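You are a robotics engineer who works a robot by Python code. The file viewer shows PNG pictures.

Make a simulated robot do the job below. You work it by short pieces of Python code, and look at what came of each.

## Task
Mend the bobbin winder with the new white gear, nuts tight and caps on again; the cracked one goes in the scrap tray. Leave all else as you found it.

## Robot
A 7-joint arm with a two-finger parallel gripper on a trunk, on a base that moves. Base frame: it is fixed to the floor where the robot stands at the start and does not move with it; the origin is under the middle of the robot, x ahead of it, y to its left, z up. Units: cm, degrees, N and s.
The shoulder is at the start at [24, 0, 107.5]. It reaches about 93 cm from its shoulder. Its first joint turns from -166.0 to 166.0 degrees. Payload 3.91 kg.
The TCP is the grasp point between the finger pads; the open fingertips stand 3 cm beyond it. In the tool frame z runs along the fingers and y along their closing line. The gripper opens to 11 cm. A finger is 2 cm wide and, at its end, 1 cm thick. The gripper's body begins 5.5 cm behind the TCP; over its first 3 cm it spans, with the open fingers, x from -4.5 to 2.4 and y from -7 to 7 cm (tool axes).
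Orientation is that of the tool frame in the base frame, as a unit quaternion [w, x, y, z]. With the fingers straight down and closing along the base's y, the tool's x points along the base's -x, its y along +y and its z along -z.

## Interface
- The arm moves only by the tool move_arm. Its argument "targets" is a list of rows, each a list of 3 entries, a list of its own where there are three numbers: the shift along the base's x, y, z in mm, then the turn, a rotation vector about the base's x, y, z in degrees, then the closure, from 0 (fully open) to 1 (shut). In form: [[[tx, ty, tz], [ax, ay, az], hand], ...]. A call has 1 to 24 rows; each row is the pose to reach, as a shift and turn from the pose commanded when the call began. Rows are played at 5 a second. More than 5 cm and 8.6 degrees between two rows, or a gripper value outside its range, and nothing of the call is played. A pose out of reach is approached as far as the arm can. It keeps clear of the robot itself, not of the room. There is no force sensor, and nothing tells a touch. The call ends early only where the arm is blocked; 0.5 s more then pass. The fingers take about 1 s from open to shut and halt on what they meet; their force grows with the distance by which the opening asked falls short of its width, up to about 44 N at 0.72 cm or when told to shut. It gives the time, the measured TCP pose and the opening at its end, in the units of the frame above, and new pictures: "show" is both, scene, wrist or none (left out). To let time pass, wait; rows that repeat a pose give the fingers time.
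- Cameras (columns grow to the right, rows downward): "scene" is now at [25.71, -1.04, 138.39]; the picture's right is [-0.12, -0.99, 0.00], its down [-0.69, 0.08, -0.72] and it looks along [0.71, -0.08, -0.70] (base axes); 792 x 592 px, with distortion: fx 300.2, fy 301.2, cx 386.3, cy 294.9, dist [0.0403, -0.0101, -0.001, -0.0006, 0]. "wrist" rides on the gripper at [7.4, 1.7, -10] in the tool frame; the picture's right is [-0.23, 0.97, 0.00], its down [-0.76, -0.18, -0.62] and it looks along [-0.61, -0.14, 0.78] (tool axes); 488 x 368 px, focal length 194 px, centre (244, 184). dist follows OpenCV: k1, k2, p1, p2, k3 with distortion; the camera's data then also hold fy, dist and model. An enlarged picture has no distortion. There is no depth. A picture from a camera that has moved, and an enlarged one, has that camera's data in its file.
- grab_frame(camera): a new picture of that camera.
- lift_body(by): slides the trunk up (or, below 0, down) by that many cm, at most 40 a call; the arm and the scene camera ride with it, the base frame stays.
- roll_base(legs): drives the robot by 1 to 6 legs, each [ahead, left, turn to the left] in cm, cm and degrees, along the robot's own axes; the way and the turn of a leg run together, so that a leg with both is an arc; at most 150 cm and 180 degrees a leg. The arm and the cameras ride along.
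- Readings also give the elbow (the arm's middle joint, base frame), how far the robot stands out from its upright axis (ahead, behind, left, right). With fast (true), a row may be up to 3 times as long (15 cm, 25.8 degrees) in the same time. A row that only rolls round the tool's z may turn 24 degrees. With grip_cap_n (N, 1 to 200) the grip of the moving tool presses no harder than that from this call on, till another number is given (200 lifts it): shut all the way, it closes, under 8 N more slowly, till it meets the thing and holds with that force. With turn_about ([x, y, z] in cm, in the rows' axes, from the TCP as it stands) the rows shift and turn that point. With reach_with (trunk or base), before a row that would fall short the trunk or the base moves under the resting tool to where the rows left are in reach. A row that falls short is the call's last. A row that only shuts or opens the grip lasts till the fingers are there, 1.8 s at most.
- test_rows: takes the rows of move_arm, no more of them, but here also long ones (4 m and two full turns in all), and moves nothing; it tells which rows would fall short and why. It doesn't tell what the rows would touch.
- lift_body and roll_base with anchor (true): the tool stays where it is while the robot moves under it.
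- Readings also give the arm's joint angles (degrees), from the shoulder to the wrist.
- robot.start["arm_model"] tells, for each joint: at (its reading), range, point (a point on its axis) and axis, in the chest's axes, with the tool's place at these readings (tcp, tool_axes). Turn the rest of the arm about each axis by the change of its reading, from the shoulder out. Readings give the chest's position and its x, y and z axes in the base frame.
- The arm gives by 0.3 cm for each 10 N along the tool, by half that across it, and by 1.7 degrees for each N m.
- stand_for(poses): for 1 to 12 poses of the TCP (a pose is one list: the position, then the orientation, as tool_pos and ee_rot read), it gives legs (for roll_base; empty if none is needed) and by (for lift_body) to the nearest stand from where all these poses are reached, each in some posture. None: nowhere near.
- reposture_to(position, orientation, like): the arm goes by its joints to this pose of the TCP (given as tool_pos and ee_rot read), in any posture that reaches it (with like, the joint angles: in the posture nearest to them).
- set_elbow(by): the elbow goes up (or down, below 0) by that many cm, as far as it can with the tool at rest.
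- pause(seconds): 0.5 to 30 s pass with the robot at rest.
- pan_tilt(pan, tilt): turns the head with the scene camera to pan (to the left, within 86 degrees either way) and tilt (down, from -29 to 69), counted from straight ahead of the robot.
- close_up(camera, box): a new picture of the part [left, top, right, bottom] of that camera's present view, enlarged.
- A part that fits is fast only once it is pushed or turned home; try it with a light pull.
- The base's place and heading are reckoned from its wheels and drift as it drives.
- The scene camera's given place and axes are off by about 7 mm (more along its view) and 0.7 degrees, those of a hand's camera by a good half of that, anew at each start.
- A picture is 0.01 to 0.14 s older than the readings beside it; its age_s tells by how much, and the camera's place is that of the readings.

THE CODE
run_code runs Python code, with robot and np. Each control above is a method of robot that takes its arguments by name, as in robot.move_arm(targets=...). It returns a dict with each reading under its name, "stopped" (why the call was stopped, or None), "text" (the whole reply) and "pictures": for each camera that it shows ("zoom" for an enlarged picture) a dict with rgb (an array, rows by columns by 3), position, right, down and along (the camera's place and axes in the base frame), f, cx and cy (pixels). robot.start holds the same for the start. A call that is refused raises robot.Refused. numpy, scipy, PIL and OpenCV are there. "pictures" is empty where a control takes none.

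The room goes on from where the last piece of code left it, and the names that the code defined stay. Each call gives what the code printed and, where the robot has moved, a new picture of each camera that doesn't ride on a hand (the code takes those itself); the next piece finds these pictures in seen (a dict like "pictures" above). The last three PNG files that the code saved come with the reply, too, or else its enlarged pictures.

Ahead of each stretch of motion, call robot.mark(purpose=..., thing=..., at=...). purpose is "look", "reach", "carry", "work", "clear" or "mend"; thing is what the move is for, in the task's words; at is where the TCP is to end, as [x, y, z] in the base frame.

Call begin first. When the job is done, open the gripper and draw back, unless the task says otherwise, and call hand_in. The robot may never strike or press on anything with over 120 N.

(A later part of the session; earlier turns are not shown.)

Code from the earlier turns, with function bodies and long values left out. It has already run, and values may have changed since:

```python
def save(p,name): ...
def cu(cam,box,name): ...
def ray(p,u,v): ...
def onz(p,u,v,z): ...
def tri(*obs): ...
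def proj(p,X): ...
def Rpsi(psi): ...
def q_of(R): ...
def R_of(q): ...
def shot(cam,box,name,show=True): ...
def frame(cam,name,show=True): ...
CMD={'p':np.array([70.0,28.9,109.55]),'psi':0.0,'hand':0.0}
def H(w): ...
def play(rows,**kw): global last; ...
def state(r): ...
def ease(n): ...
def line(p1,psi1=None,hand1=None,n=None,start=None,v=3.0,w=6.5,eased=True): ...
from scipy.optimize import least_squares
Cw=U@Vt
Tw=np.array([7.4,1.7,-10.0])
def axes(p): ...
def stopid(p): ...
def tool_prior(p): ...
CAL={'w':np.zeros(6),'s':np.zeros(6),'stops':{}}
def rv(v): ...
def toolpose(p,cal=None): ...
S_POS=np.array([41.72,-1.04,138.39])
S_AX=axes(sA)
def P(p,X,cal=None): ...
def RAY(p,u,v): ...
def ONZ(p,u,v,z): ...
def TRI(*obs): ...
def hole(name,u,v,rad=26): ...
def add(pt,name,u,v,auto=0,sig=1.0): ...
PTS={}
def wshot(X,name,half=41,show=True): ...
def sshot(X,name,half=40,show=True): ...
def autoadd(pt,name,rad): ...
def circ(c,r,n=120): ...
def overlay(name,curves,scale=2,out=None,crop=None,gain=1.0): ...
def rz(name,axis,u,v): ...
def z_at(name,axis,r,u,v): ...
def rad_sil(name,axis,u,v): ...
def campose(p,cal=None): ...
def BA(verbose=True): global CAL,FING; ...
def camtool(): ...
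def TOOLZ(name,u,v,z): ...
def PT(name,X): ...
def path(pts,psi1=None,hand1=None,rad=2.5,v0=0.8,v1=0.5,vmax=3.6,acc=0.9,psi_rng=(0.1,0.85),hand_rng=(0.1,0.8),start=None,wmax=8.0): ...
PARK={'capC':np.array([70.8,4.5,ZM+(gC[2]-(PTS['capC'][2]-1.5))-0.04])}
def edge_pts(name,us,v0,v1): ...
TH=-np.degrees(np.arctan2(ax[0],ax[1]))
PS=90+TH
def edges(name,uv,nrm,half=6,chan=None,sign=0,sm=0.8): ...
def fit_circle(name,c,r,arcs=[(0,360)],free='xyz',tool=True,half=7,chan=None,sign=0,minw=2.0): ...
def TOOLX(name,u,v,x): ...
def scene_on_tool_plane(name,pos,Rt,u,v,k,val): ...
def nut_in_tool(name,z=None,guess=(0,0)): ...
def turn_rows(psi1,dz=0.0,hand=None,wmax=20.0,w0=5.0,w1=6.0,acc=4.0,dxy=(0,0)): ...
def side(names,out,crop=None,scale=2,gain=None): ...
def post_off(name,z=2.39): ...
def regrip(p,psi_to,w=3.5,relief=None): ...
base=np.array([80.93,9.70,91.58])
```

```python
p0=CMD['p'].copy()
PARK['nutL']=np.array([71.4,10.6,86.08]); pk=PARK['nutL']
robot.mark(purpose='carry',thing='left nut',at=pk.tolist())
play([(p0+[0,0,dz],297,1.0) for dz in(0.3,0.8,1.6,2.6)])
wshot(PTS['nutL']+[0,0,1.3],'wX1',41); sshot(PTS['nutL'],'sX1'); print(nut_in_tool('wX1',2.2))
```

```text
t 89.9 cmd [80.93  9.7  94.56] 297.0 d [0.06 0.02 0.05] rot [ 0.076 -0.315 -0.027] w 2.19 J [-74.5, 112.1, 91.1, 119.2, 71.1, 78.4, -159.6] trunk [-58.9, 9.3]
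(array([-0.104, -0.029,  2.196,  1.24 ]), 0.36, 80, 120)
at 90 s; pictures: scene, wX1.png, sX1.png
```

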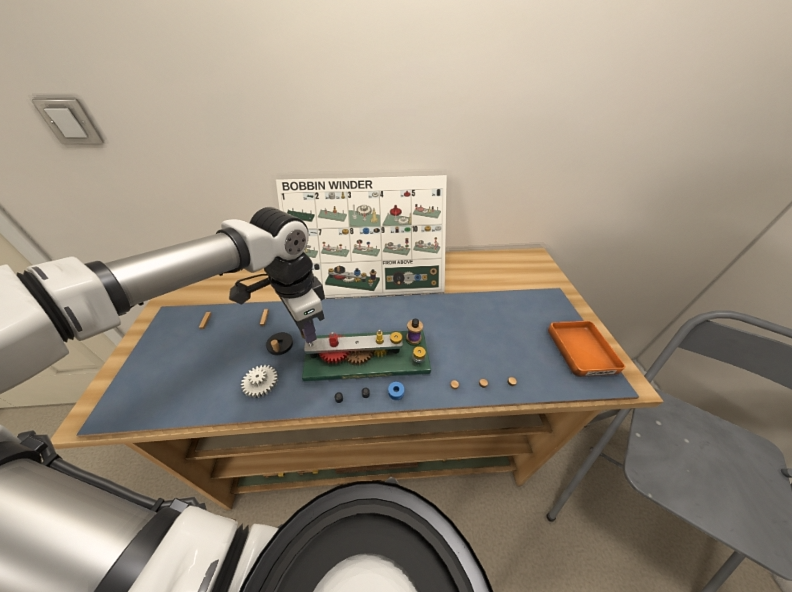

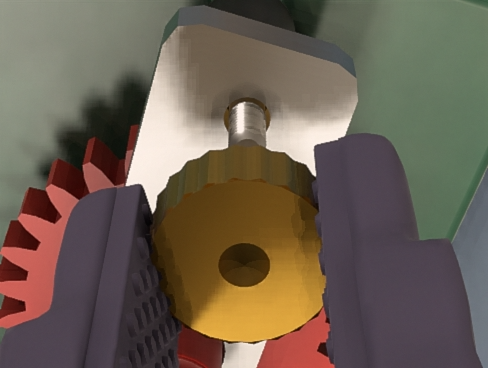

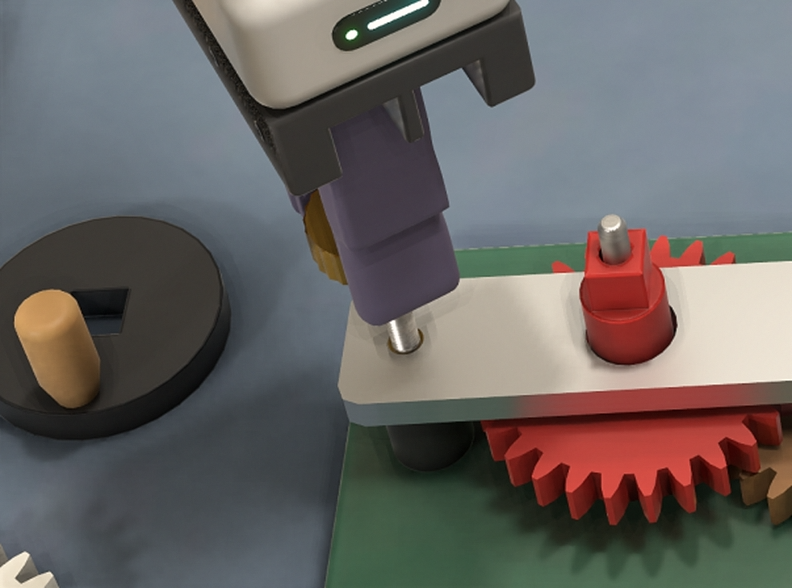

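```python
rows=path([[pk[0],pk[1],94.8],pk],psi1=180+TH,rad=[5],v0=1.2,v1=0.3,psi_rng=(0.0,0.8),wmax=16,vmax=3.0)
print(len(rows)); play(rows,fast=True)
wshot(pk+[0,0,-2.4],'wY0',41,False); print(nut_in_tool('wY0',2.2))
robot.mark(purpose='clear',thing='left nut',at=(pk+[0,0,3]).tolist())
play([(pk,CMD['psi'],H(3.6))])
wshot(pk+[0,0,-2.4],'wY1',41); print(nut_in_tool('wY1',2.2))
gN=np.array([PTS['nutR'][0],PTS['nutR'][1],91.4]); d=(gN-CMD['p'])*10
for a0,a1 in[(-58,278),(-52,272)]:
    print(robot.test_rows(targets=[[list(d*.5+[0,0,80]),[0,0,(a0-CMD['psi'])/2],0.7],[list(d),[0,0,a0-CMD['psi']],0.7]]+[[list(d),[0,0,a-CMD['psi']],0.7] for a in np.linspace(a0,a1,16)[1:]])['text'])
```

```text
11
t 92.3 cmd [71.4  10.6  86.08] 176.65 d [-0.03 -0.02  0.02] rot [0.236 0.222 0.138] w 2.19 J [-86.6, 95.5, 93.5, 136.6, 88.7, 83.9, -46.5] trunk [-58.9, 9.3]
(array([-0.102, -0.027,  2.201,  1.24 ]), 0.26, 85, 120)
t 92.9 cmd [71.4  10.6  86.08] 176.65 d [-0.03 -0.02  0.01] rot [0.35  0.219 0.138] w 3.56 J [-86.6, 95.5, 93.5, 136.7, 88.7, 83.9, -46.6] trunk [-58.9, 9.3]
(array([-0.108, -0.028,  2.202,  1.24 ]), 0.23, 112, 120)
every row is in reach
every row is in reach
at 93 s; pictures: scene, wY1.png
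```

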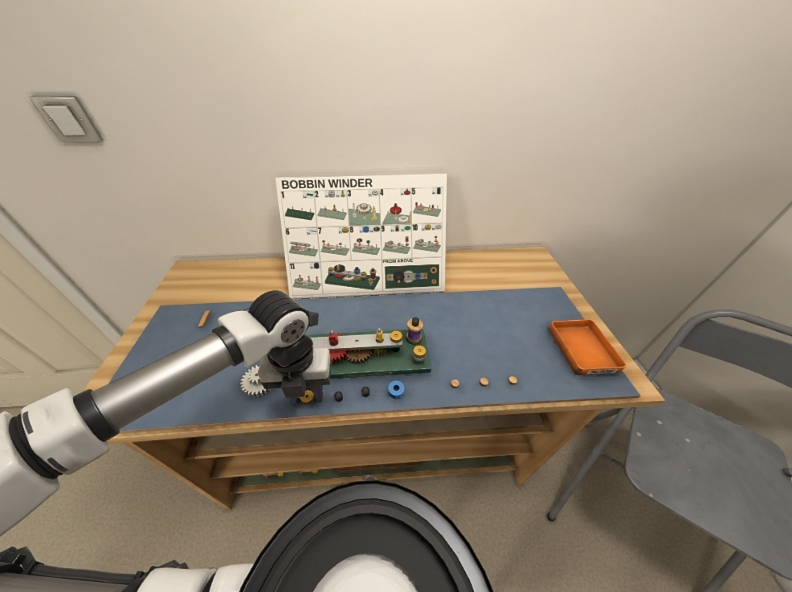

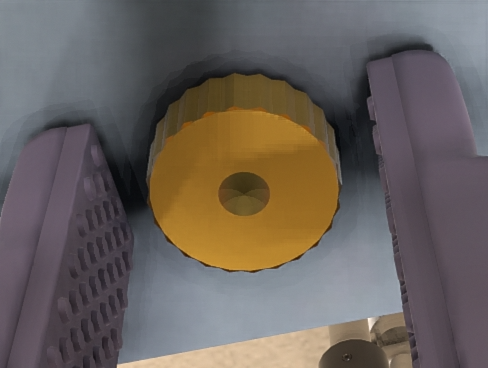

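```python
gN=np.array([PTS['nutR'][0],PTS['nutR'][1],91.35])
robot.mark(purpose='reach',thing='right nut',at=gN.tolist())
rows=path([[pk[0],pk[1],96.5],[gN[0],gN[1],96.5],gN+[0,0,3.2]],psi1=-57,hand1=H(3.4),rad=[5,1.8],v0=0.9,v1=0.7,psi_rng=(0.06,0.9),wmax=18,vmax=3.0)
print(len(rows)); play(rows,fast=True)
play(line(gN,n=4))
wshot(PTS['nutR']+[0,0,-0.3],'wZ1',41); sshot(PTS['nutR'],'sZ1'); print(post_off('wZ1',2.25)); sshot(pk+[0,0,-2.2],'sZ2');
```

```text
17
t 96.8 cmd [79.923 -8.198 94.55 ] -57.0 d [-0.013  0.088 -0.04 ] rot [ 0.147 -0.21  -0.129] w 3.49 J [-49.3, 93.0, 79.3, 121.6, 82.1, 97.6, 163.9] trunk [-58.9, 9.3]
t 97.9 cmd [79.923 -8.198 91.35 ] -57.0 d [-0.093 -0.072  0.05 ] rot [ 0.147 -0.21   0.026] w 3.49 J [-49.3, 90.9, 83.2, 122.4, 85.8, 95.3, 163.8] trunk [-58.9, 9.3]
(array([-0.014, -0.012,  2.448,  1.24 ]), array([  1.393,  -4.522, 730.   ]))
at 98 s; pictures: scene, wZ1.png, sZ1.png, sZ2.png
```

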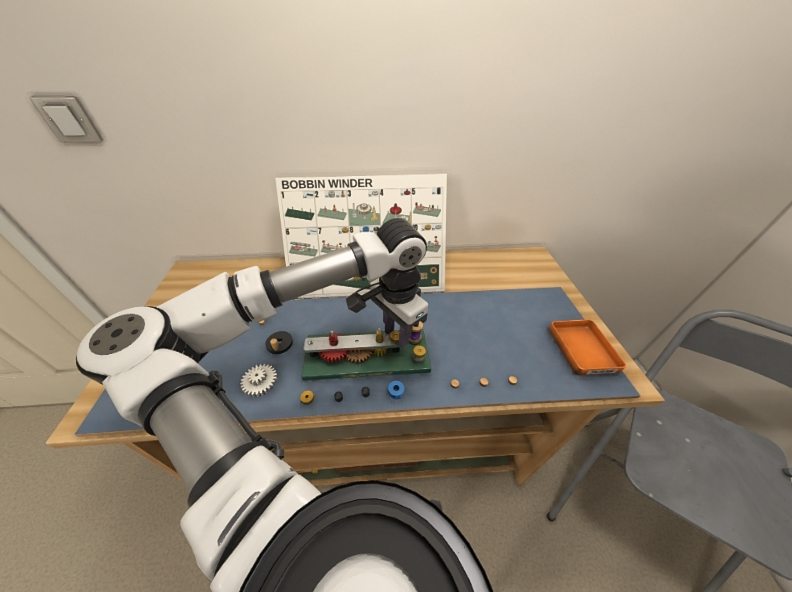

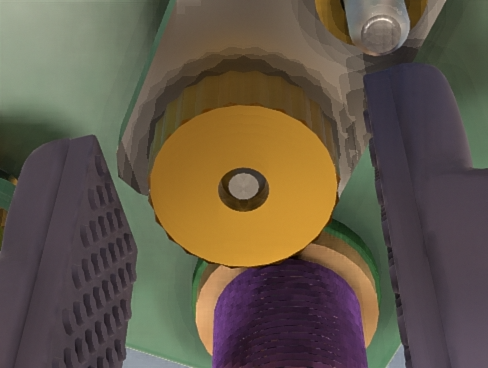

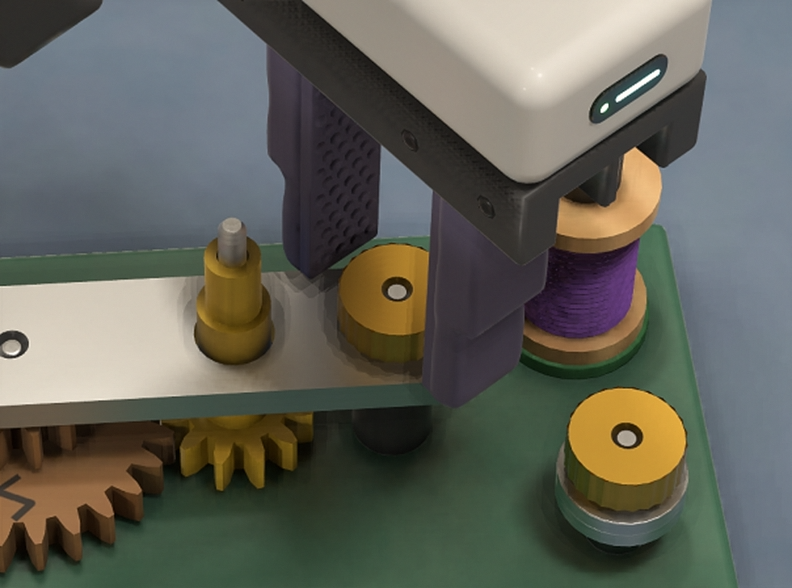

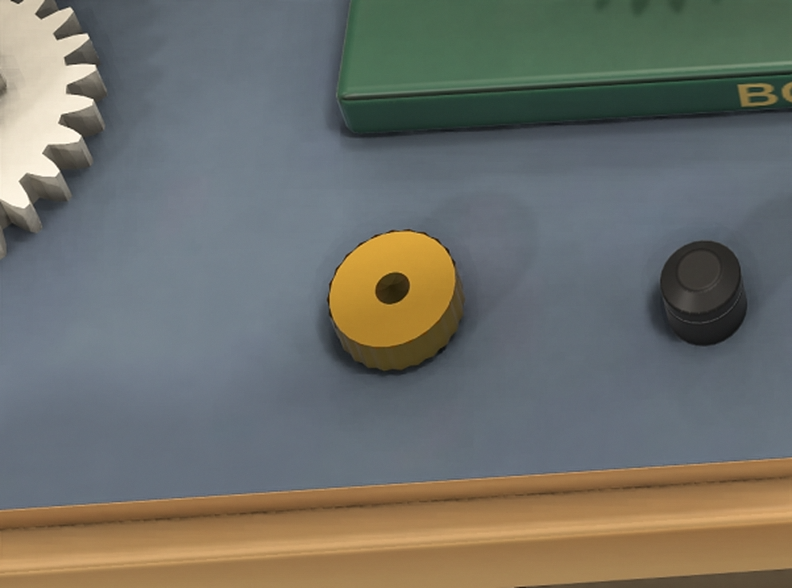

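```python
def nut_in_tool(name,z=2.2,guess=(0,0)):
    return fit_circle(name,[guess[0],guess[1],z],1.225,free='xyz',half=22,chan=[1,1,-1],sign=-1)
t=nut_in_tool('wZ1')[0]; print(t)
gN=CMD['p']+Rpsi(-57).apply([t[0],t[1],0])*0.8+[0,0,-0.05]
robot.mark(purpose='work',thing='right nut',at=(gN+[0,0,0.5]).tolist())
play([(gN,-57,H(3.0)),(gN,-57,1.0)],grip_cap_n=200)
wshot(PTS['nutR']+[0,0,-0.3],'wZ2',41,False); print(post_off('wZ2',2.2))
play(turn_rows(275,dz=0.1))
wshot(PTS['nutR']+[0,0,-0.3],'wZ3',41); print(post_off('wZ3',2.2)); sshot(PTS['nutR'],'sZ3');
```

```text
[0.079 0.012 2.29  1.225]
t 99.1 cmd [79.897 -8.139 91.3  ] -57.0 d [-0.107  0.109 -0.07 ] rot [ 0.092 -0.311  0.026] w 2.28 J [-49.6, 90.8, 83.3, 122.6, 86.0, 95.2, 163.7] trunk [-58.9, 9.3]
(array([-0.069,  0.003,  2.023,  1.225]), array([  1.337,  -5.177, 763.   ]))
t 104.0 cmd [79.897 -8.139 91.4  ] 275.0 d [ 0.013 -0.051 -0.09 ] rot [-0.148 -0.331  0.106] w 2.28 J [-50.3, 109.2, 93.5, 122.5, 75.5, 76.7, -165.2] trunk [-58.9, 9.3]
(array([-0.086, -0.006,  2.053,  1.225]), array([  0.153,  -7.518, 637.   ]))
at 104 s; pictures: scene, wZ3.png, sZ3.png
```

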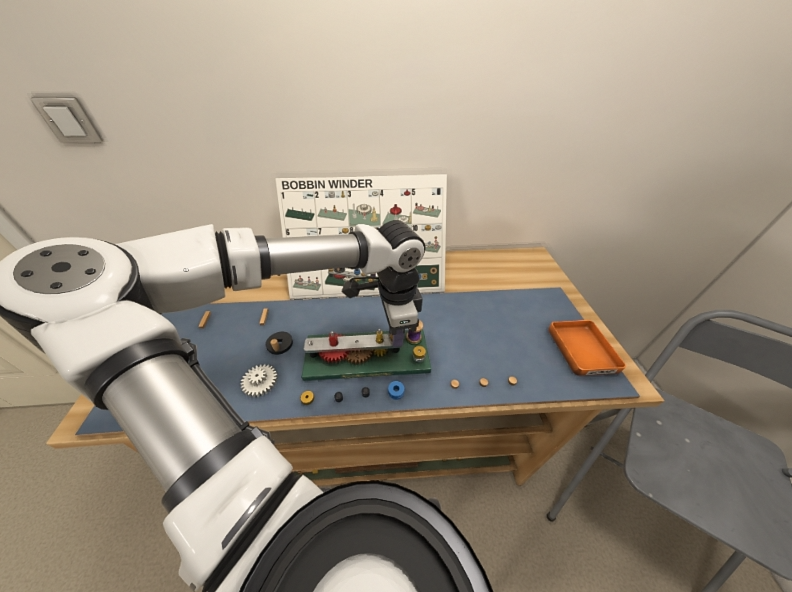

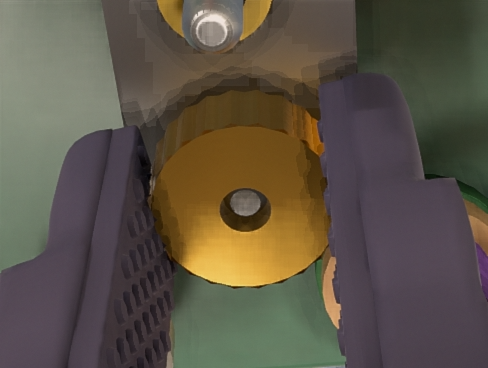

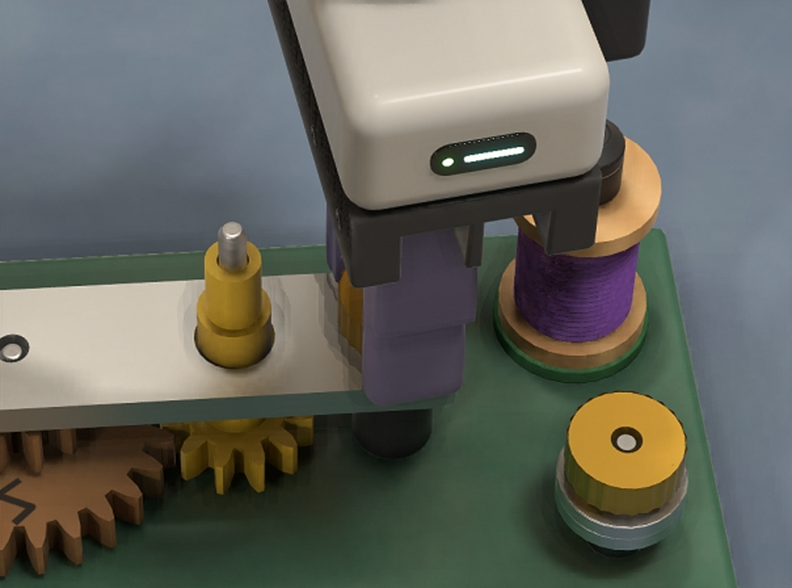

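```python
def regrip_lift(p,psi_to,w=3.3,lift=2.5):
    p=np.array(p,float); ps0=CMD['psi']; p0=CMD['p'].copy(); rows=[(p0,ps0,H(w))]
    keep=dict(CMD); CMD.update(p=p,hand=H(w)); tr=turn_rows(psi_to,wmax=24,w0=6,w1=8,acc=6); CMD.update(keep)
    up=[1.2,2.1,lift]
    for i,(q,ps,h) in enumerate(tr): rows.append((p+[0,0,up[min(i,2)]],ps,h))
    rows+=[(p+[0,0,1.5],psi_to,H(w)),(p+[0,0,0.5],psi_to,H(w)),(p,psi_to,H(w)),(p,psi_to,1.0)]
    return rows
baseR=np.array([79.92,-8.19,91.42])
rows=regrip_lift(baseR,-57); print(len(rows)); play(rows,fast=True)
wshot(PTS['nutR']+[0,0,-0.3],'wa0',41,False); print(post_off('wa0',2.2))
play(turn_rows(275,dz=0.12))
wshot(PTS['nutR']+[0,0,-0.3],'wa1',41); print(post_off('wa1',2.2)); sshot(PTS['nutR'],'sa1');
```

```text
21
t 109.2 cmd [79.92 -8.19 91.42] -57.0 d [0.12 0.08 0.11] rot [-0.101  0.055 -0.129] w 2.2 J [-49.3, 89.5, 82.0, 122.2, 86.1, 96.9, 163.9] trunk [-58.9, 9.3]
(array([-0.022, -0.003,  2.338,  1.225]), array([  0.519,  -7.712, 641.   ]))
t 113.6 cmd [79.92 -8.19 91.54] 275.0 d [-0.1   0.04  0.2 ] rot [-0.169  0.155 -0.056] w 2.2 J [-50.3, 105.6, 90.9, 122.2, 77.0, 80.9, -165.7] trunk [-58.9, 9.3]
(array([-0.026, -0.005,  2.345,  1.225]), array([  0.474, -10.106, 585.   ]))
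at 114 s; pictures: scene, wa1.png, sa1.png
```

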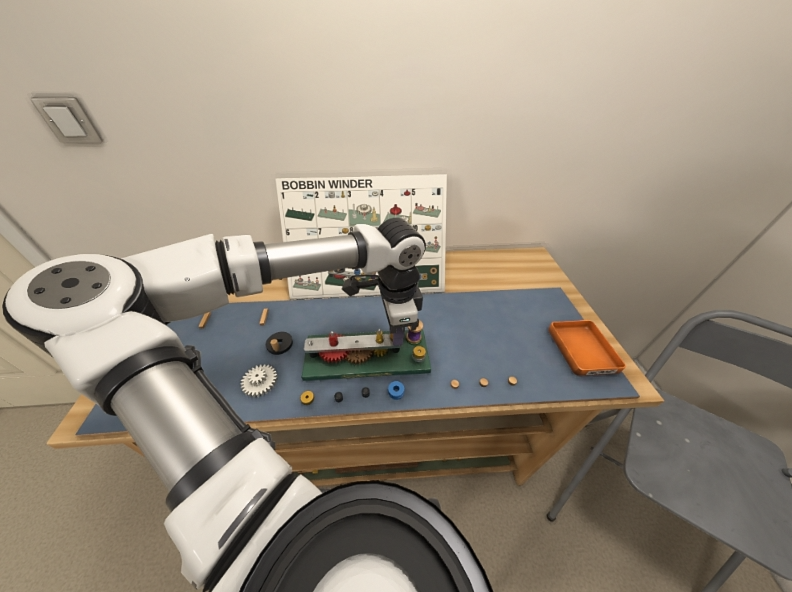

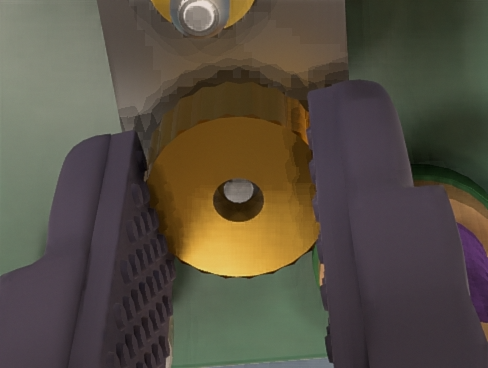

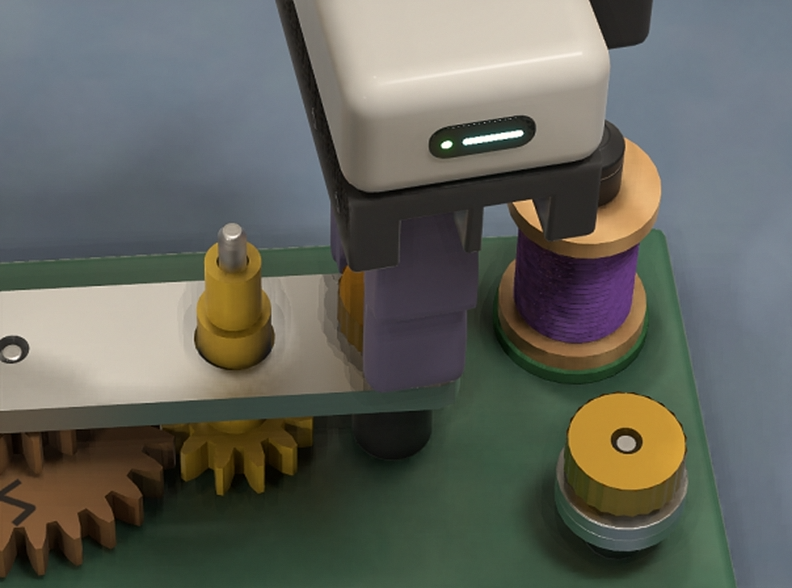

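```python
play(regrip_lift(baseR+[0,0,0.0],-57),fast=True)
play(turn_rows(275,dz=0.18))
wshot(PTS['nutR']+[0,0,-0.2],'wb1',41,False); print(post_off('wb1',2.2))
play(regrip_lift(baseR+[0,0,0.08],-57),fast=True)
play(turn_rows(275,dz=0.4))
wshot(PTS['nutR']+[0,0,0],'wb2',41); print(post_off('wb2',2.2)); sshot(PTS['nutR'],'sb2');
```

```text
t 118.5 cmd [79.92 -8.19 91.42] -57.0 d [-0.04  0.03  0.24] rot [-0.055 -0.101  0.026] w 2.3 J [-49.0, 88.4, 81.5, 122.2, 86.9, 97.9, 163.7] trunk [-58.9, 9.3]
t 122.9 cmd [79.92 -8.19 91.6 ] 275.0 d [0.03 0.   0.22] rot [-0.247  0.07   0.19 ] w 2.3 J [-50.3, 101.0, 88.4, 122.3, 79.7, 85.2, -166.9] trunk [-58.9, 9.3]
(array([ 0.032, -0.006,  2.34 ,  1.225]), array([  0.214, -12.13 , 513.   ]))
t 128.6 cmd [79.92 -8.19 91.5 ] -57.0 d [-0.04  0.06  0.28] rot [ 0.     0.    -0.129] w 2.27 J [-49.3, 88.7, 81.6, 122.3, 86.6, 97.8, 163.9] trunk [-58.9, 9.3]
t 133.0 cmd [79.92 -8.19 91.9 ] 275.0 d [ 0.05  0.06 -0.08] rot [ 0.092 -0.239  0.268] w 2.26 J [-50.3, 104.6, 90.0, 122.4, 77.8, 82.4, -166.6] trunk [-58.9, 9.3]
(array([-0.077, -0.001,  2.184,  1.225]), array([ -0.008, -14.369, 399.   ]))
at 133 s; pictures: scene, wb2.png, sb2.png
```

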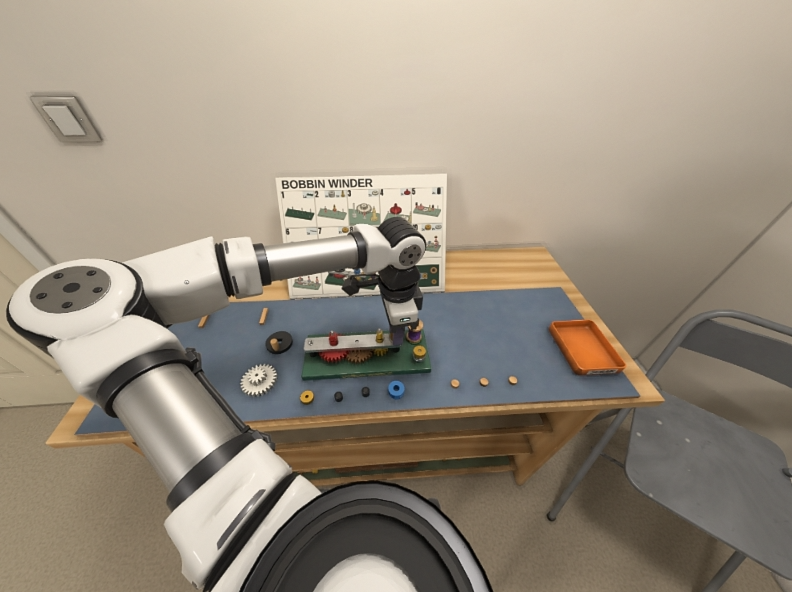

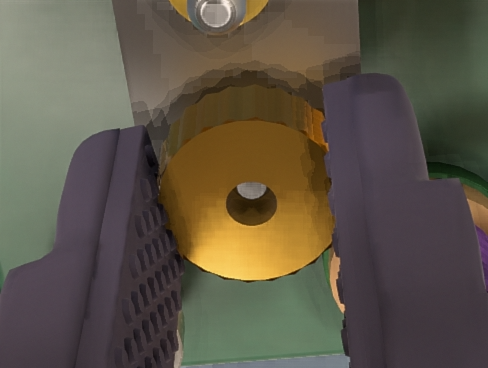

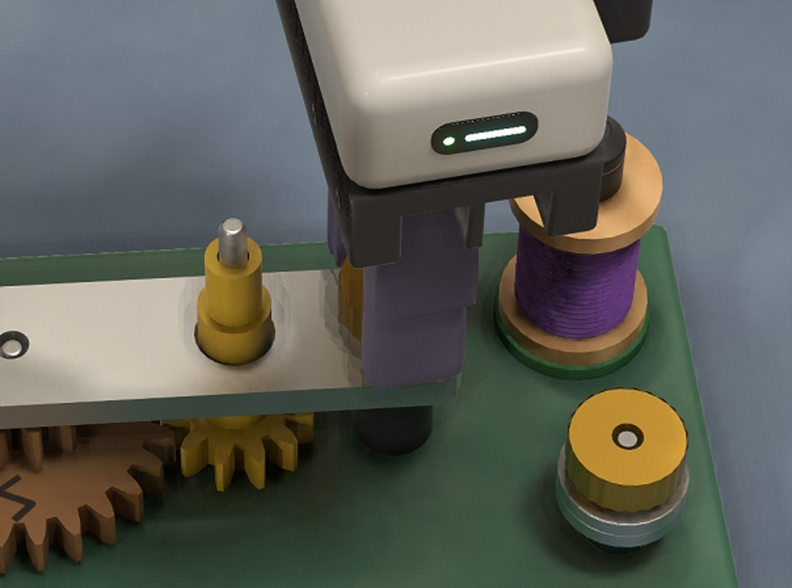

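```python
play(regrip_lift(baseR+[0,0,0.08],-57),fast=True)
play(turn_rows(116,dz=0.6))
wshot(PTS['nutR']+[0,0,0.2],'wc2',41); print(post_off('wc2',2.2))
```

```text
t 138.1 cmd [79.92 -8.19 91.5 ] -57.0 d [0.   0.   0.03] rot [ 0.    0.   -0.23] w 2.27 J [-49.4, 90.2, 83.1, 122.3, 86.1, 95.7, 164.1] trunk [-58.9, 9.3]
t 140.9 cmd [79.92 -8.19 92.1 ] 116.0 d [-0.01  0.04  0.13] rot [-0.134  0.219 -0.011] w 2.18 J [-50.1, 98.3, 86.4, 122.2, 80.9, 88.5, -8.3] trunk [-58.9, 9.3]
(array([-0.033, -0.001,  1.934,  1.225]), None)
at 141 s; pictures: scene, wc2.png
```

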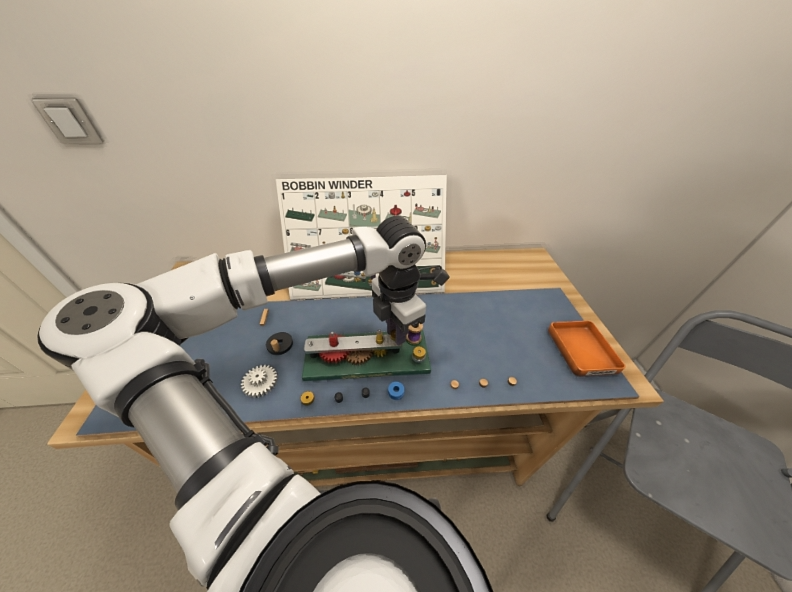

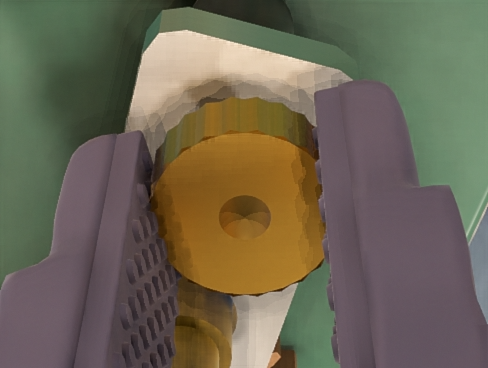

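```python
p0=CMD['p'].copy()
PARK['nutR']=np.array([70.5,-12.9,86.0]); pk=PARK['nutR']
robot.mark(purpose='carry',thing='right nut',at=pk.tolist())
rows=path([p0+[0,0,3.6],[pk[0],pk[1],95.5],pk],psi1=PS,rad=[1.8,3.5],v0=0.35,v1=0.3,psi_rng=(0.15,0.7),vmax=3.0)
print(len(rows)); play(rows)
robot.mark(purpose='clear',thing='right nut',at=(pk+[0,0,3]).tolist())
play([(pk,CMD['psi'],H(3.6))])
wshot(pk+[0,0,-2.4],'wd1',41); print(nut_in_tool('wd1',2.0))
def campose(p,cal=None):
    cal=cal or CAL
    if p['cam']=='wrist':
        pos,Rt=toolpose(p,cal); w=cal['w']
        return pos+Rt@(Tw+w[:3]), Rt@rv(w[3:])@Cw
    s=cal['s']; d=cal['stops'].get(-stopid(p),np.zeros(6))*[1,1,1,0.6,0.6,0.6]
    dz=(p['position'][2]-S_POS[2]) if stopid(p)>36 else 0
    return S_POS+s[:3]+d[:3]+[0,0,dz], rv(s[3:]+d[3:])@S_AX
sshot(PTS['pinL']+[0,1.5,-3.5],'sd1'); sshot(PTS['pinR']+[0,0,-4.5],'sd2')
EU=np.array([np.cos(np.radians(TH)),np.sin(np.radians(TH)),0]); EV=np.array([-EU[1],EU[0],0])
def W(X): 
    d=np.array(X)-PTS['pinC']; return np.array([d@EU,d@EV,X[2]])
print('far',W(ONZ('sQ1',669,220,87.96)),'near',W(ONZ('sQ1',669,338,87.96)),'hole',W(ONZ('sQ1',669,278.5,87.96)))
for z in(87.3,87.2,87.1): print('near bottom',W(ONZ('sQ1',669,362,z)))
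```

```text
11
t 143.5 cmd [ 70.5 -12.9  86. ] 86.65 d [-0.13 -0.01  0.32] rot [ 0.079 -0.083  0.183] w 2.18 J [-45.3, 94.7, 92.8, 137.0, 88.9, 84.8, 1.6] trunk [-58.9, 9.3]
t 144.3 cmd [ 70.5 -12.9  86. ] 86.65 d [-0.13  0.01  0.3 ] rot [ 0.079 -0.083  0.183] w 3.59 J [-45.3, 94.6, 92.9, 137.0, 89.0, 84.7, 1.7] trunk [-58.9, 9.3]
(array([-0.047, -0.007,  2.167,  1.225]), 0.22, 116, 120)
far [ 1.615  0.01  87.96 ] near [-1.557  0.003 87.96 ] hole [ 0.014  0.007 87.96 ]
near bottom [-1.691  0.047 87.3  ]
near bottom [-1.618  0.054 87.2  ]
near bottom [-1.545  0.061 87.1  ]
at 144 s; pictures: scene, wd1.png, sd1.png, sd2.png
```

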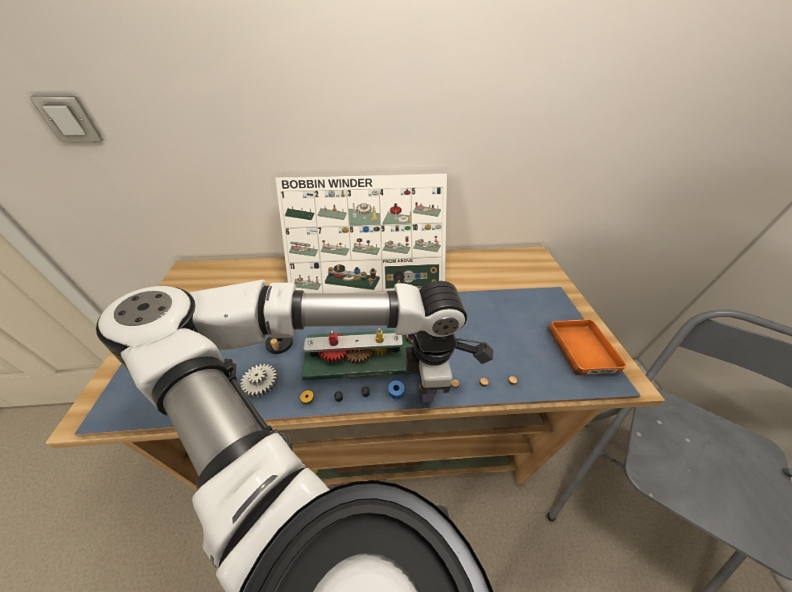

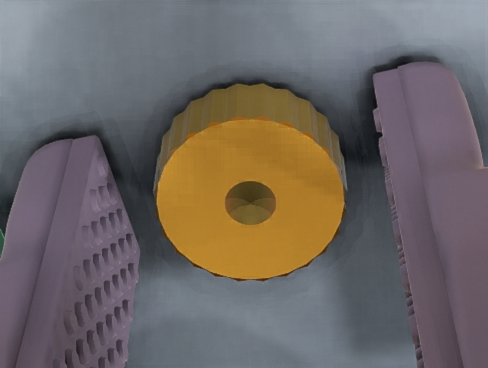

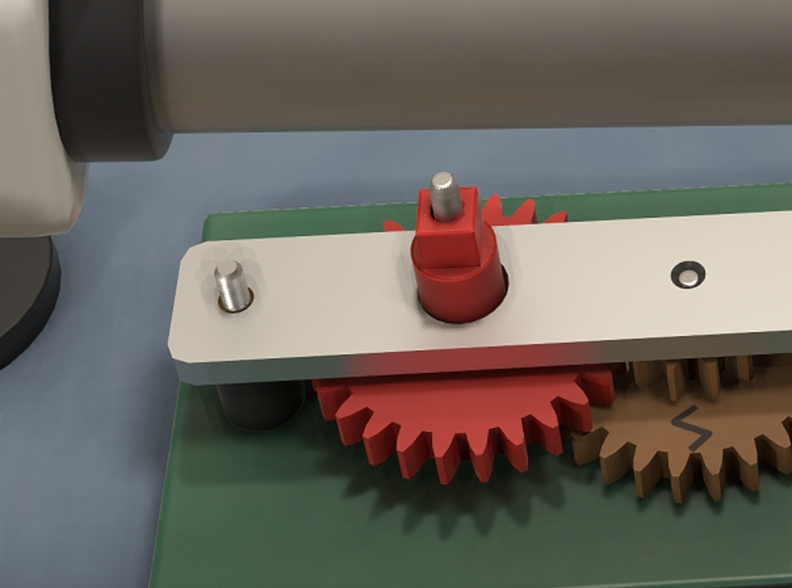

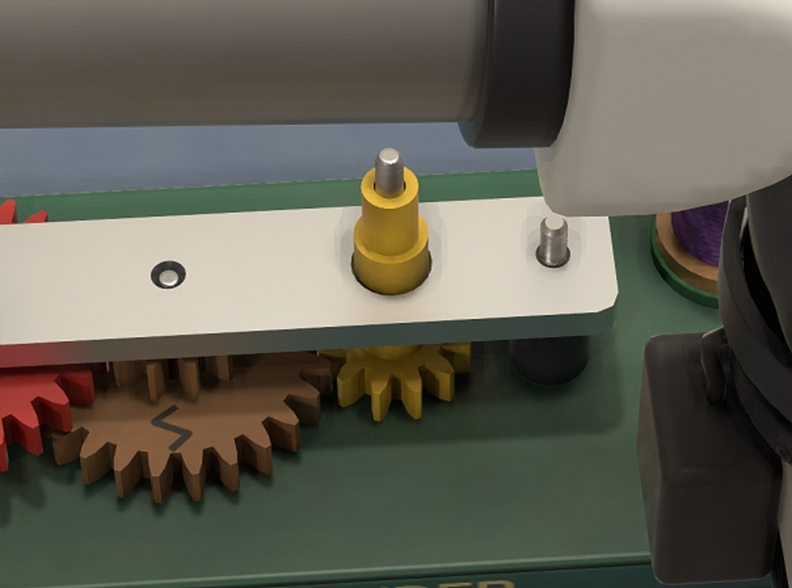

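```python
mid=(PTS['nutL']+PTS['nutR'])/2
gBr=np.array([mid[0],mid[1],90.25])
robot.mark(purpose='reach',thing='bridge',at=gBr.tolist())
rows=path([[pk[0],pk[1],96.5],[gBr[0],gBr[1],96.5],gBr],hand1=H(4.4),rad=[4,2.0],v0=0.9,v1=0.4,hand_rng=(0.2,0.6))
print(len(rows)); play(rows)
frame('wrist','we'); wshot(PTS['pinC'],'we1',50); wshot(PTS['nutR']+[0,1.5,-0.5],'we2',50);
```

```text
13
t 147.2 cmd [80.441  0.742 90.25 ] 86.65 d [-0.091 -0.032  0.2  ] rot [-0.083 -0.079  0.105] w 4.4 J [-62.8, 92.6, 85.3, 123.2, 85.3, 92.4, 32.6] trunk [-58.9, 9.3]
at 147 s; pictures: scene, we.png, we1.png, we2.png
```

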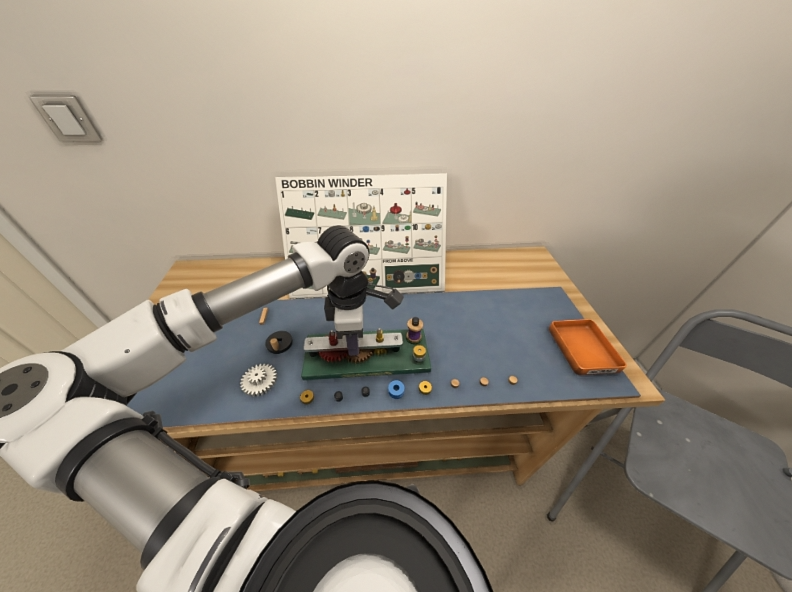

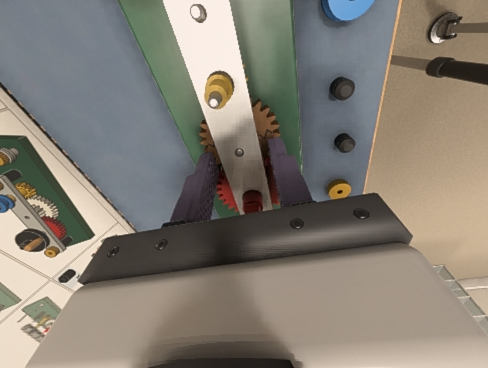

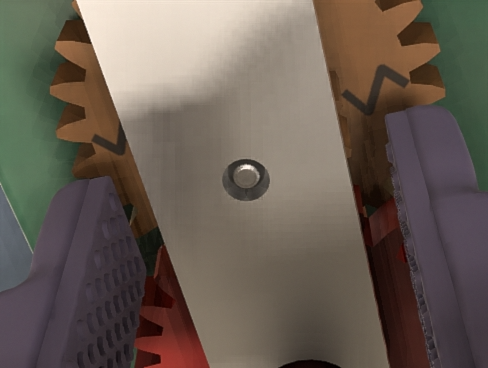

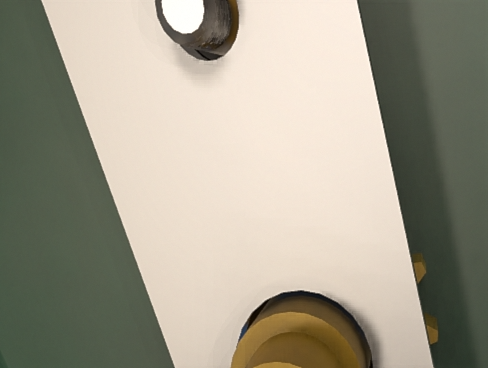

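```python
def fit_bar(specs,x0=(0,0,2.4,0),width=3.2,free=(0,1,2),half=14):
    """x=(y0,yaw,z,pitch); specs: (name,xmin,xmax)"""
    x=np.array(x0,float)
    def pts(x,s,side): return np.c_[s,x[0]+np.radians(x[1])*s+side*width/2,x[2]+np.radians(x[3])*s]
    for h in(half,5,3):
        D=[]
        for nm,a,b in specs:
            for side in(-1,1):
                s=np.linspace(a,b,30); uv=PT(nm,pts(x,s,side)); tg=PT(nm,pts(x,s+.01,side))-uv; n=np.c_[tg[:,1],-tg[:,0]]; n/=np.linalg.norm(n,axis=1)[:,None]
                n*=np.sign(((uv-PT(nm,pts(x,s,0)))*n).sum(1))[:,None]
                e,w=edges(nm,uv,n,h,[0.2,0.3,1],-1); ok=w>3; D.append((nm,s[ok],side,e[ok],n[ok]))
        def res(y):
            z=x.copy(); z[list(free)]=y
            return np.concatenate([((PT(nm,pts(z,s,side))-e)*n).sum(1) for nm,s,side,e,n in D if len(s)])
        r=least_squares(res,x[list(free)],loss='cauchy',f_scale=0.7); x[list(free)]=r.x
    return x,round(float(np.median(np.abs(r.fun))),2),len(r.fun)
fb=fit_bar([('we1',-2.5,3.3),('we2',5.5,9)]); print(fb); print(fit_bar([('we1',-2.5,3.3),('we2',5.5,9)],free=(0,1,2,3)))
h,_=hole('we1',246,180,32); print(h,TOOLZ('we1',*h,fb[0][2]))
```

```text
(array([-0.053,  0.05 ,  2.501,  0.   ]), 0.24, 112)
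(array([-0.047, -0.023,  2.467,  0.404]), 0.03, 112)
(246.0, 180.2) [ 0.634 -0.054  2.501]
at 147 s; pictures: none, as the robot has not moved
```

```python
gBr=CMD['p']+Rpsi(PS).apply([0,-0.05,0])+[0,0,-0.22]
robot.mark(purpose='work',thing='bridge',at=(gBr+[0,0,5.6]).tolist())
play([(gBr,PS,H(3.8)),(gBr,PS,1.0)],grip_cap_n=25)
wshot(PTS['pinC'],'wf1',50,False); wshot(PTS['nutR']+[0,1.5,-0.5],'wf2',50,False)
print(fit_bar([('wf1',-2.5,3.3),('wf2',5.5,9)],free=(0,1,2,3)))
play([(gBr+[0,0,dz],PS,1.0) for dz in(0.2,0.5,0.9,1.3,1.7,2.1,2.5)])
frame('wrist','wg'); sshot(PTS['pinL']+[0,1.5,-3.5],'sg1'); sshot(PTS['pinR']+[0,0,-4.5],'sg2');
```

```text
t 148.1 cmd [80.491  0.739 90.03 ] 86.65 d [-0.161 -0.079  0.18 ] rot [-0.083 -0.079  0.105] w 3.17 J [-62.8, 92.5, 85.6, 123.3, 85.6, 92.2, 32.6] trunk [-58.9, 9.3]
(array([ 0.012, -0.034,  2.147,  0.296]), 0.11, 97)
t 149.8 cmd [80.491  0.739 92.53 ] 86.65 d [-0.101  0.101  0.11 ] rot [-0.083 -0.079  0.105] w 3.15 J [-62.8, 94.2, 82.6, 122.6, 82.5, 93.8, 32.9] trunk [-58.9, 9.3]
at 150 s; pictures: scene, wg.png, sg1.png, sg2.png
```

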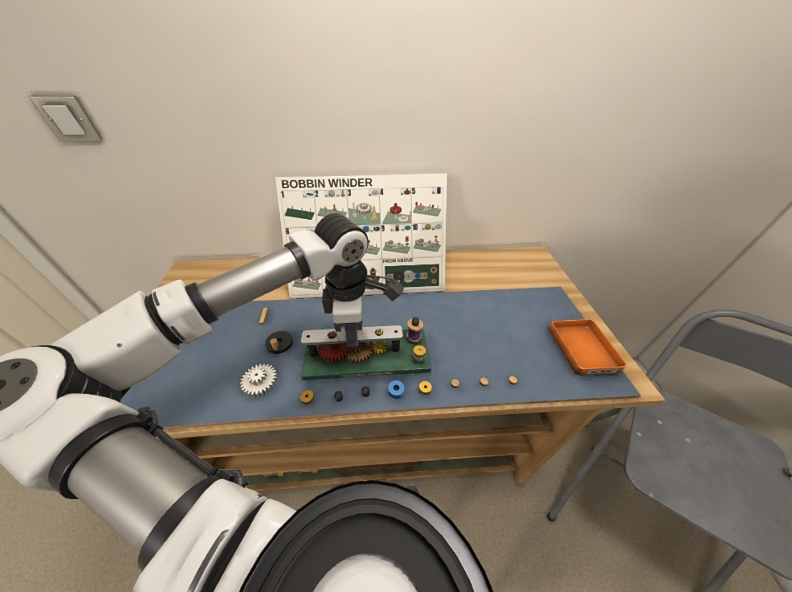

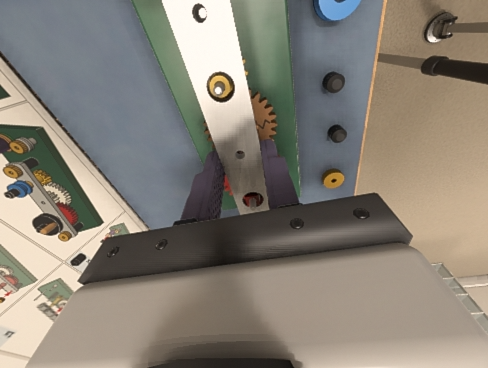

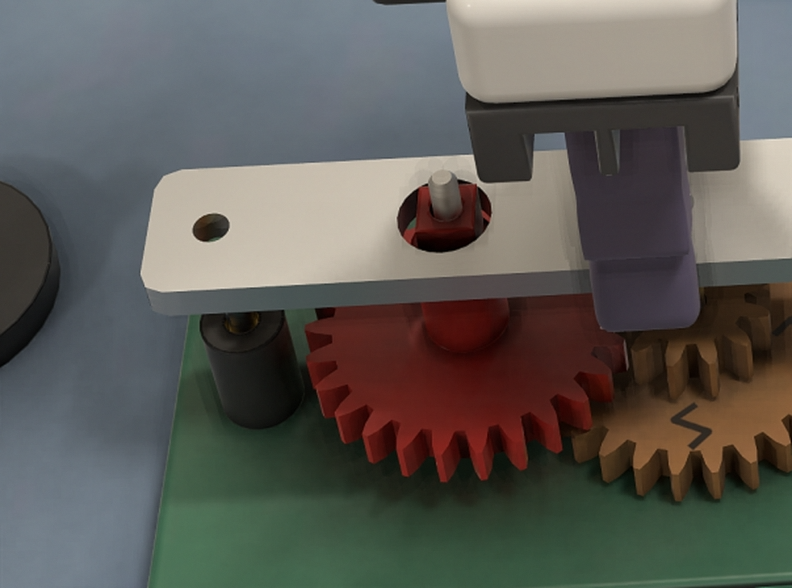

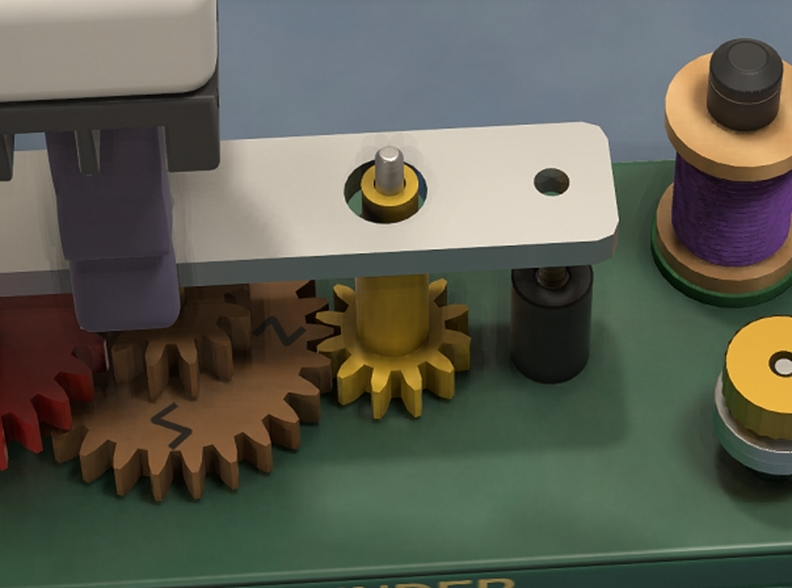

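```python
wshot(PTS['pinC']+[0,0,2.5],'wg1',50,False); wshot(PTS['nutR']+[0,1.5,2],'wg2',50,False)
print(fit_bar([('wg1',-2.5,3.3),('wg2',5.5,9)],free=(0,1,2,3)))
rc=(PTS['rAn']+PTS['rAf']+PTS['rBn']+PTS['rBf'])/4; print(rc)
PARK['bridge']=np.array([rc[0],rc[1],86.65]); pk=PARK['bridge']
robot.mark(purpose='carry',thing='bridge',at=pk.tolist())
p0=CMD['p'].copy()
rows=path([[p0[0],p0[1],97.3],[pk[0],pk[1],96.0],pk+[0,0,0.5]],rad=[2.2,5],v0=0.5,v1=0.5,vmax=3.4)
print(len(rows)); play(rows)
frame('wrist','wh'); sshot(pk+[0,0,-3],'sh1',55); sshot(PTS['pinC']+[0,0,-2],'sh2',42);
```

```text
(array([ 0.004, -0.017,  2.157,  0.184]), 0.1, 97)
[95.096 29.567 83.607]
17
t 153.6 cmd [95.096 29.567 87.15 ] 86.65 d [-0.116  0.023 -0.01 ] rot [-0.083 -0.079  0.105] w 3.15 J [-64.5, 88.5, 87.8, 72.4, 92.0, 91.5, 85.4] trunk [-58.9, 9.3]
at 154 s; pictures: scene, wh.png, sh1.png, sh2.png
```

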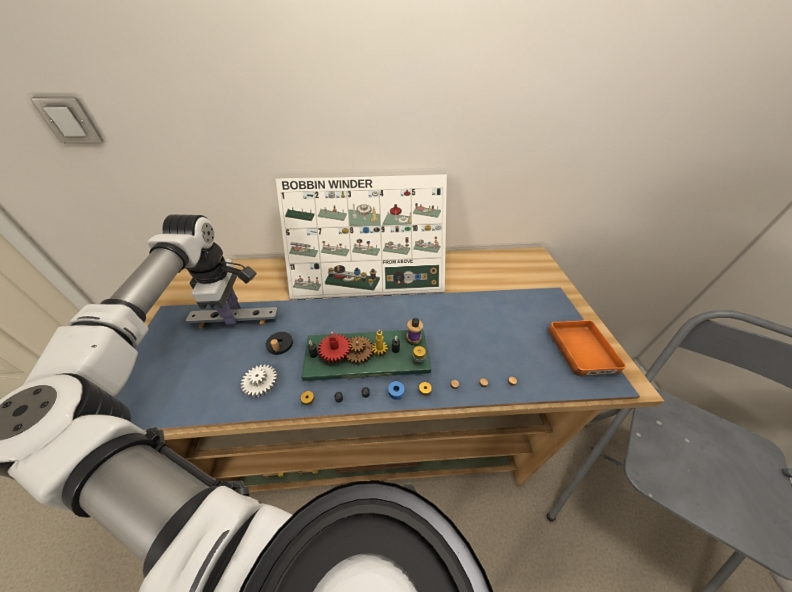

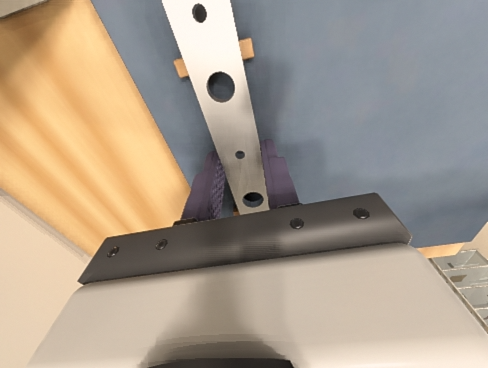

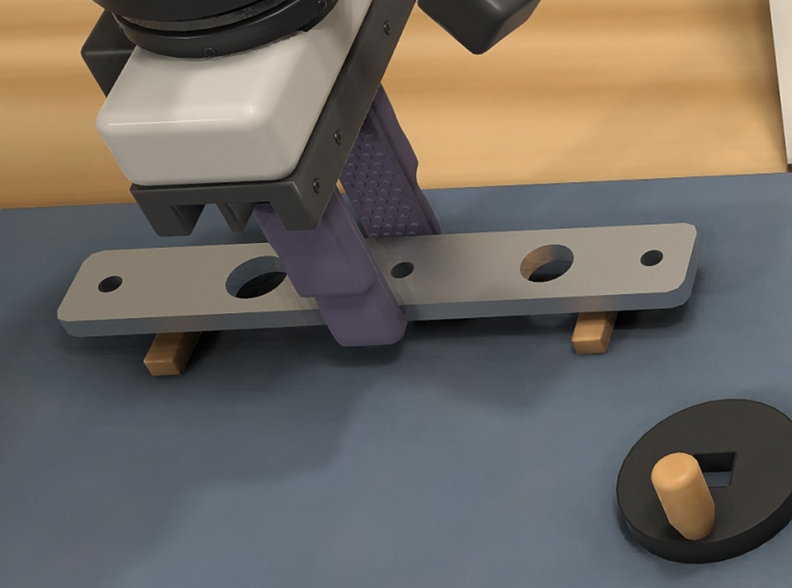

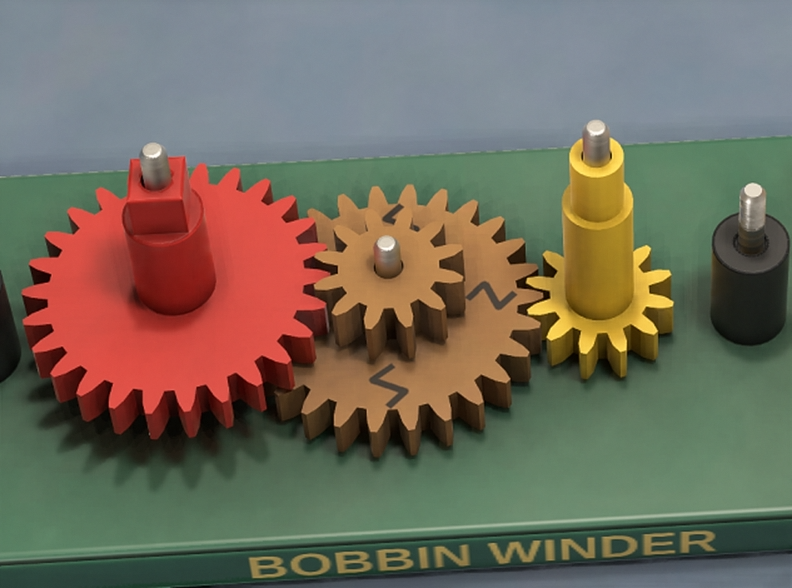

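```python
pk=PARK['bridge']=pk+[0,0,-0.05]
play([(pk+[0,0,0.2],PS,1.0),(pk,PS,1.0)])
robot.mark(purpose='clear',thing='bridge',at=(pk+[0,0,4]).tolist())
play([(pk,PS,H(4.3))])
wshot(pk+[0,-0.65,-2.2],'wi1',50,False); wshot(pk+[-0.4,-7.4,-2.2],'wi2',50,False)
print(fit_bar([('wi1',-2.5,3.3),('wi2',5.5,9)],free=(0,1,2,3)))
gR=np.array([PTS['pinL'][0],PTS['pinL'][1],90.3])
robot.mark(purpose='reach',thing='red gear',at=gR.tolist())
rows=path([[pk[0],pk[1],96.3],[gR[0],gR[1],96.8],gR],hand1=H(3.0),rad=[5,2.0],v0=0.9,v1=0.4,hand_rng=(0.2,0.6))
print(len(rows)); play(rows)
frame('wrist','wj'); wshot(PTS['pinL']+[0,-1,-4],'wj1',60); wshot(PTS['pinC']+[0,-1,-2.5],'wj2',75); wshot(PTS['pinR']+[0,0,-6.5],'wj3',50,False);
```

```text
t 154.3 cmd [95.096 29.567 86.6  ] 86.65 d [-0.186 -0.017  0.05 ] rot [0.    0.    0.105] w 3.15 J [-64.3, 88.2, 88.0, 72.1, 92.3, 91.2, 85.6] trunk [-58.9, 9.3]
t 155.1 cmd [95.096 29.567 86.6  ] 86.65 d [-0.186 -0.007  0.05 ] rot [-0.083 -0.079  0.105] w 4.36 J [-64.3, 88.2, 88.0, 72.1, 92.3, 91.2, 85.6] trunk [-58.9, 9.3]
(array([ 0.017, -0.121,  2.154,  0.607]), 0.2, 112)
16
t 158.7 cmd [80.694  4.879 90.3  ] 86.65 d [ 0.006  0.071 -0.04 ] rot [-0.083 -0.079  0.105] w 3.08 J [-68.0, 91.1, 85.4, 122.1, 86.6, 93.2, 39.1] trunk [-58.9, 9.3]
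at 159 s; pictures: scene, wj.png, wj1.png, wj2.png
```

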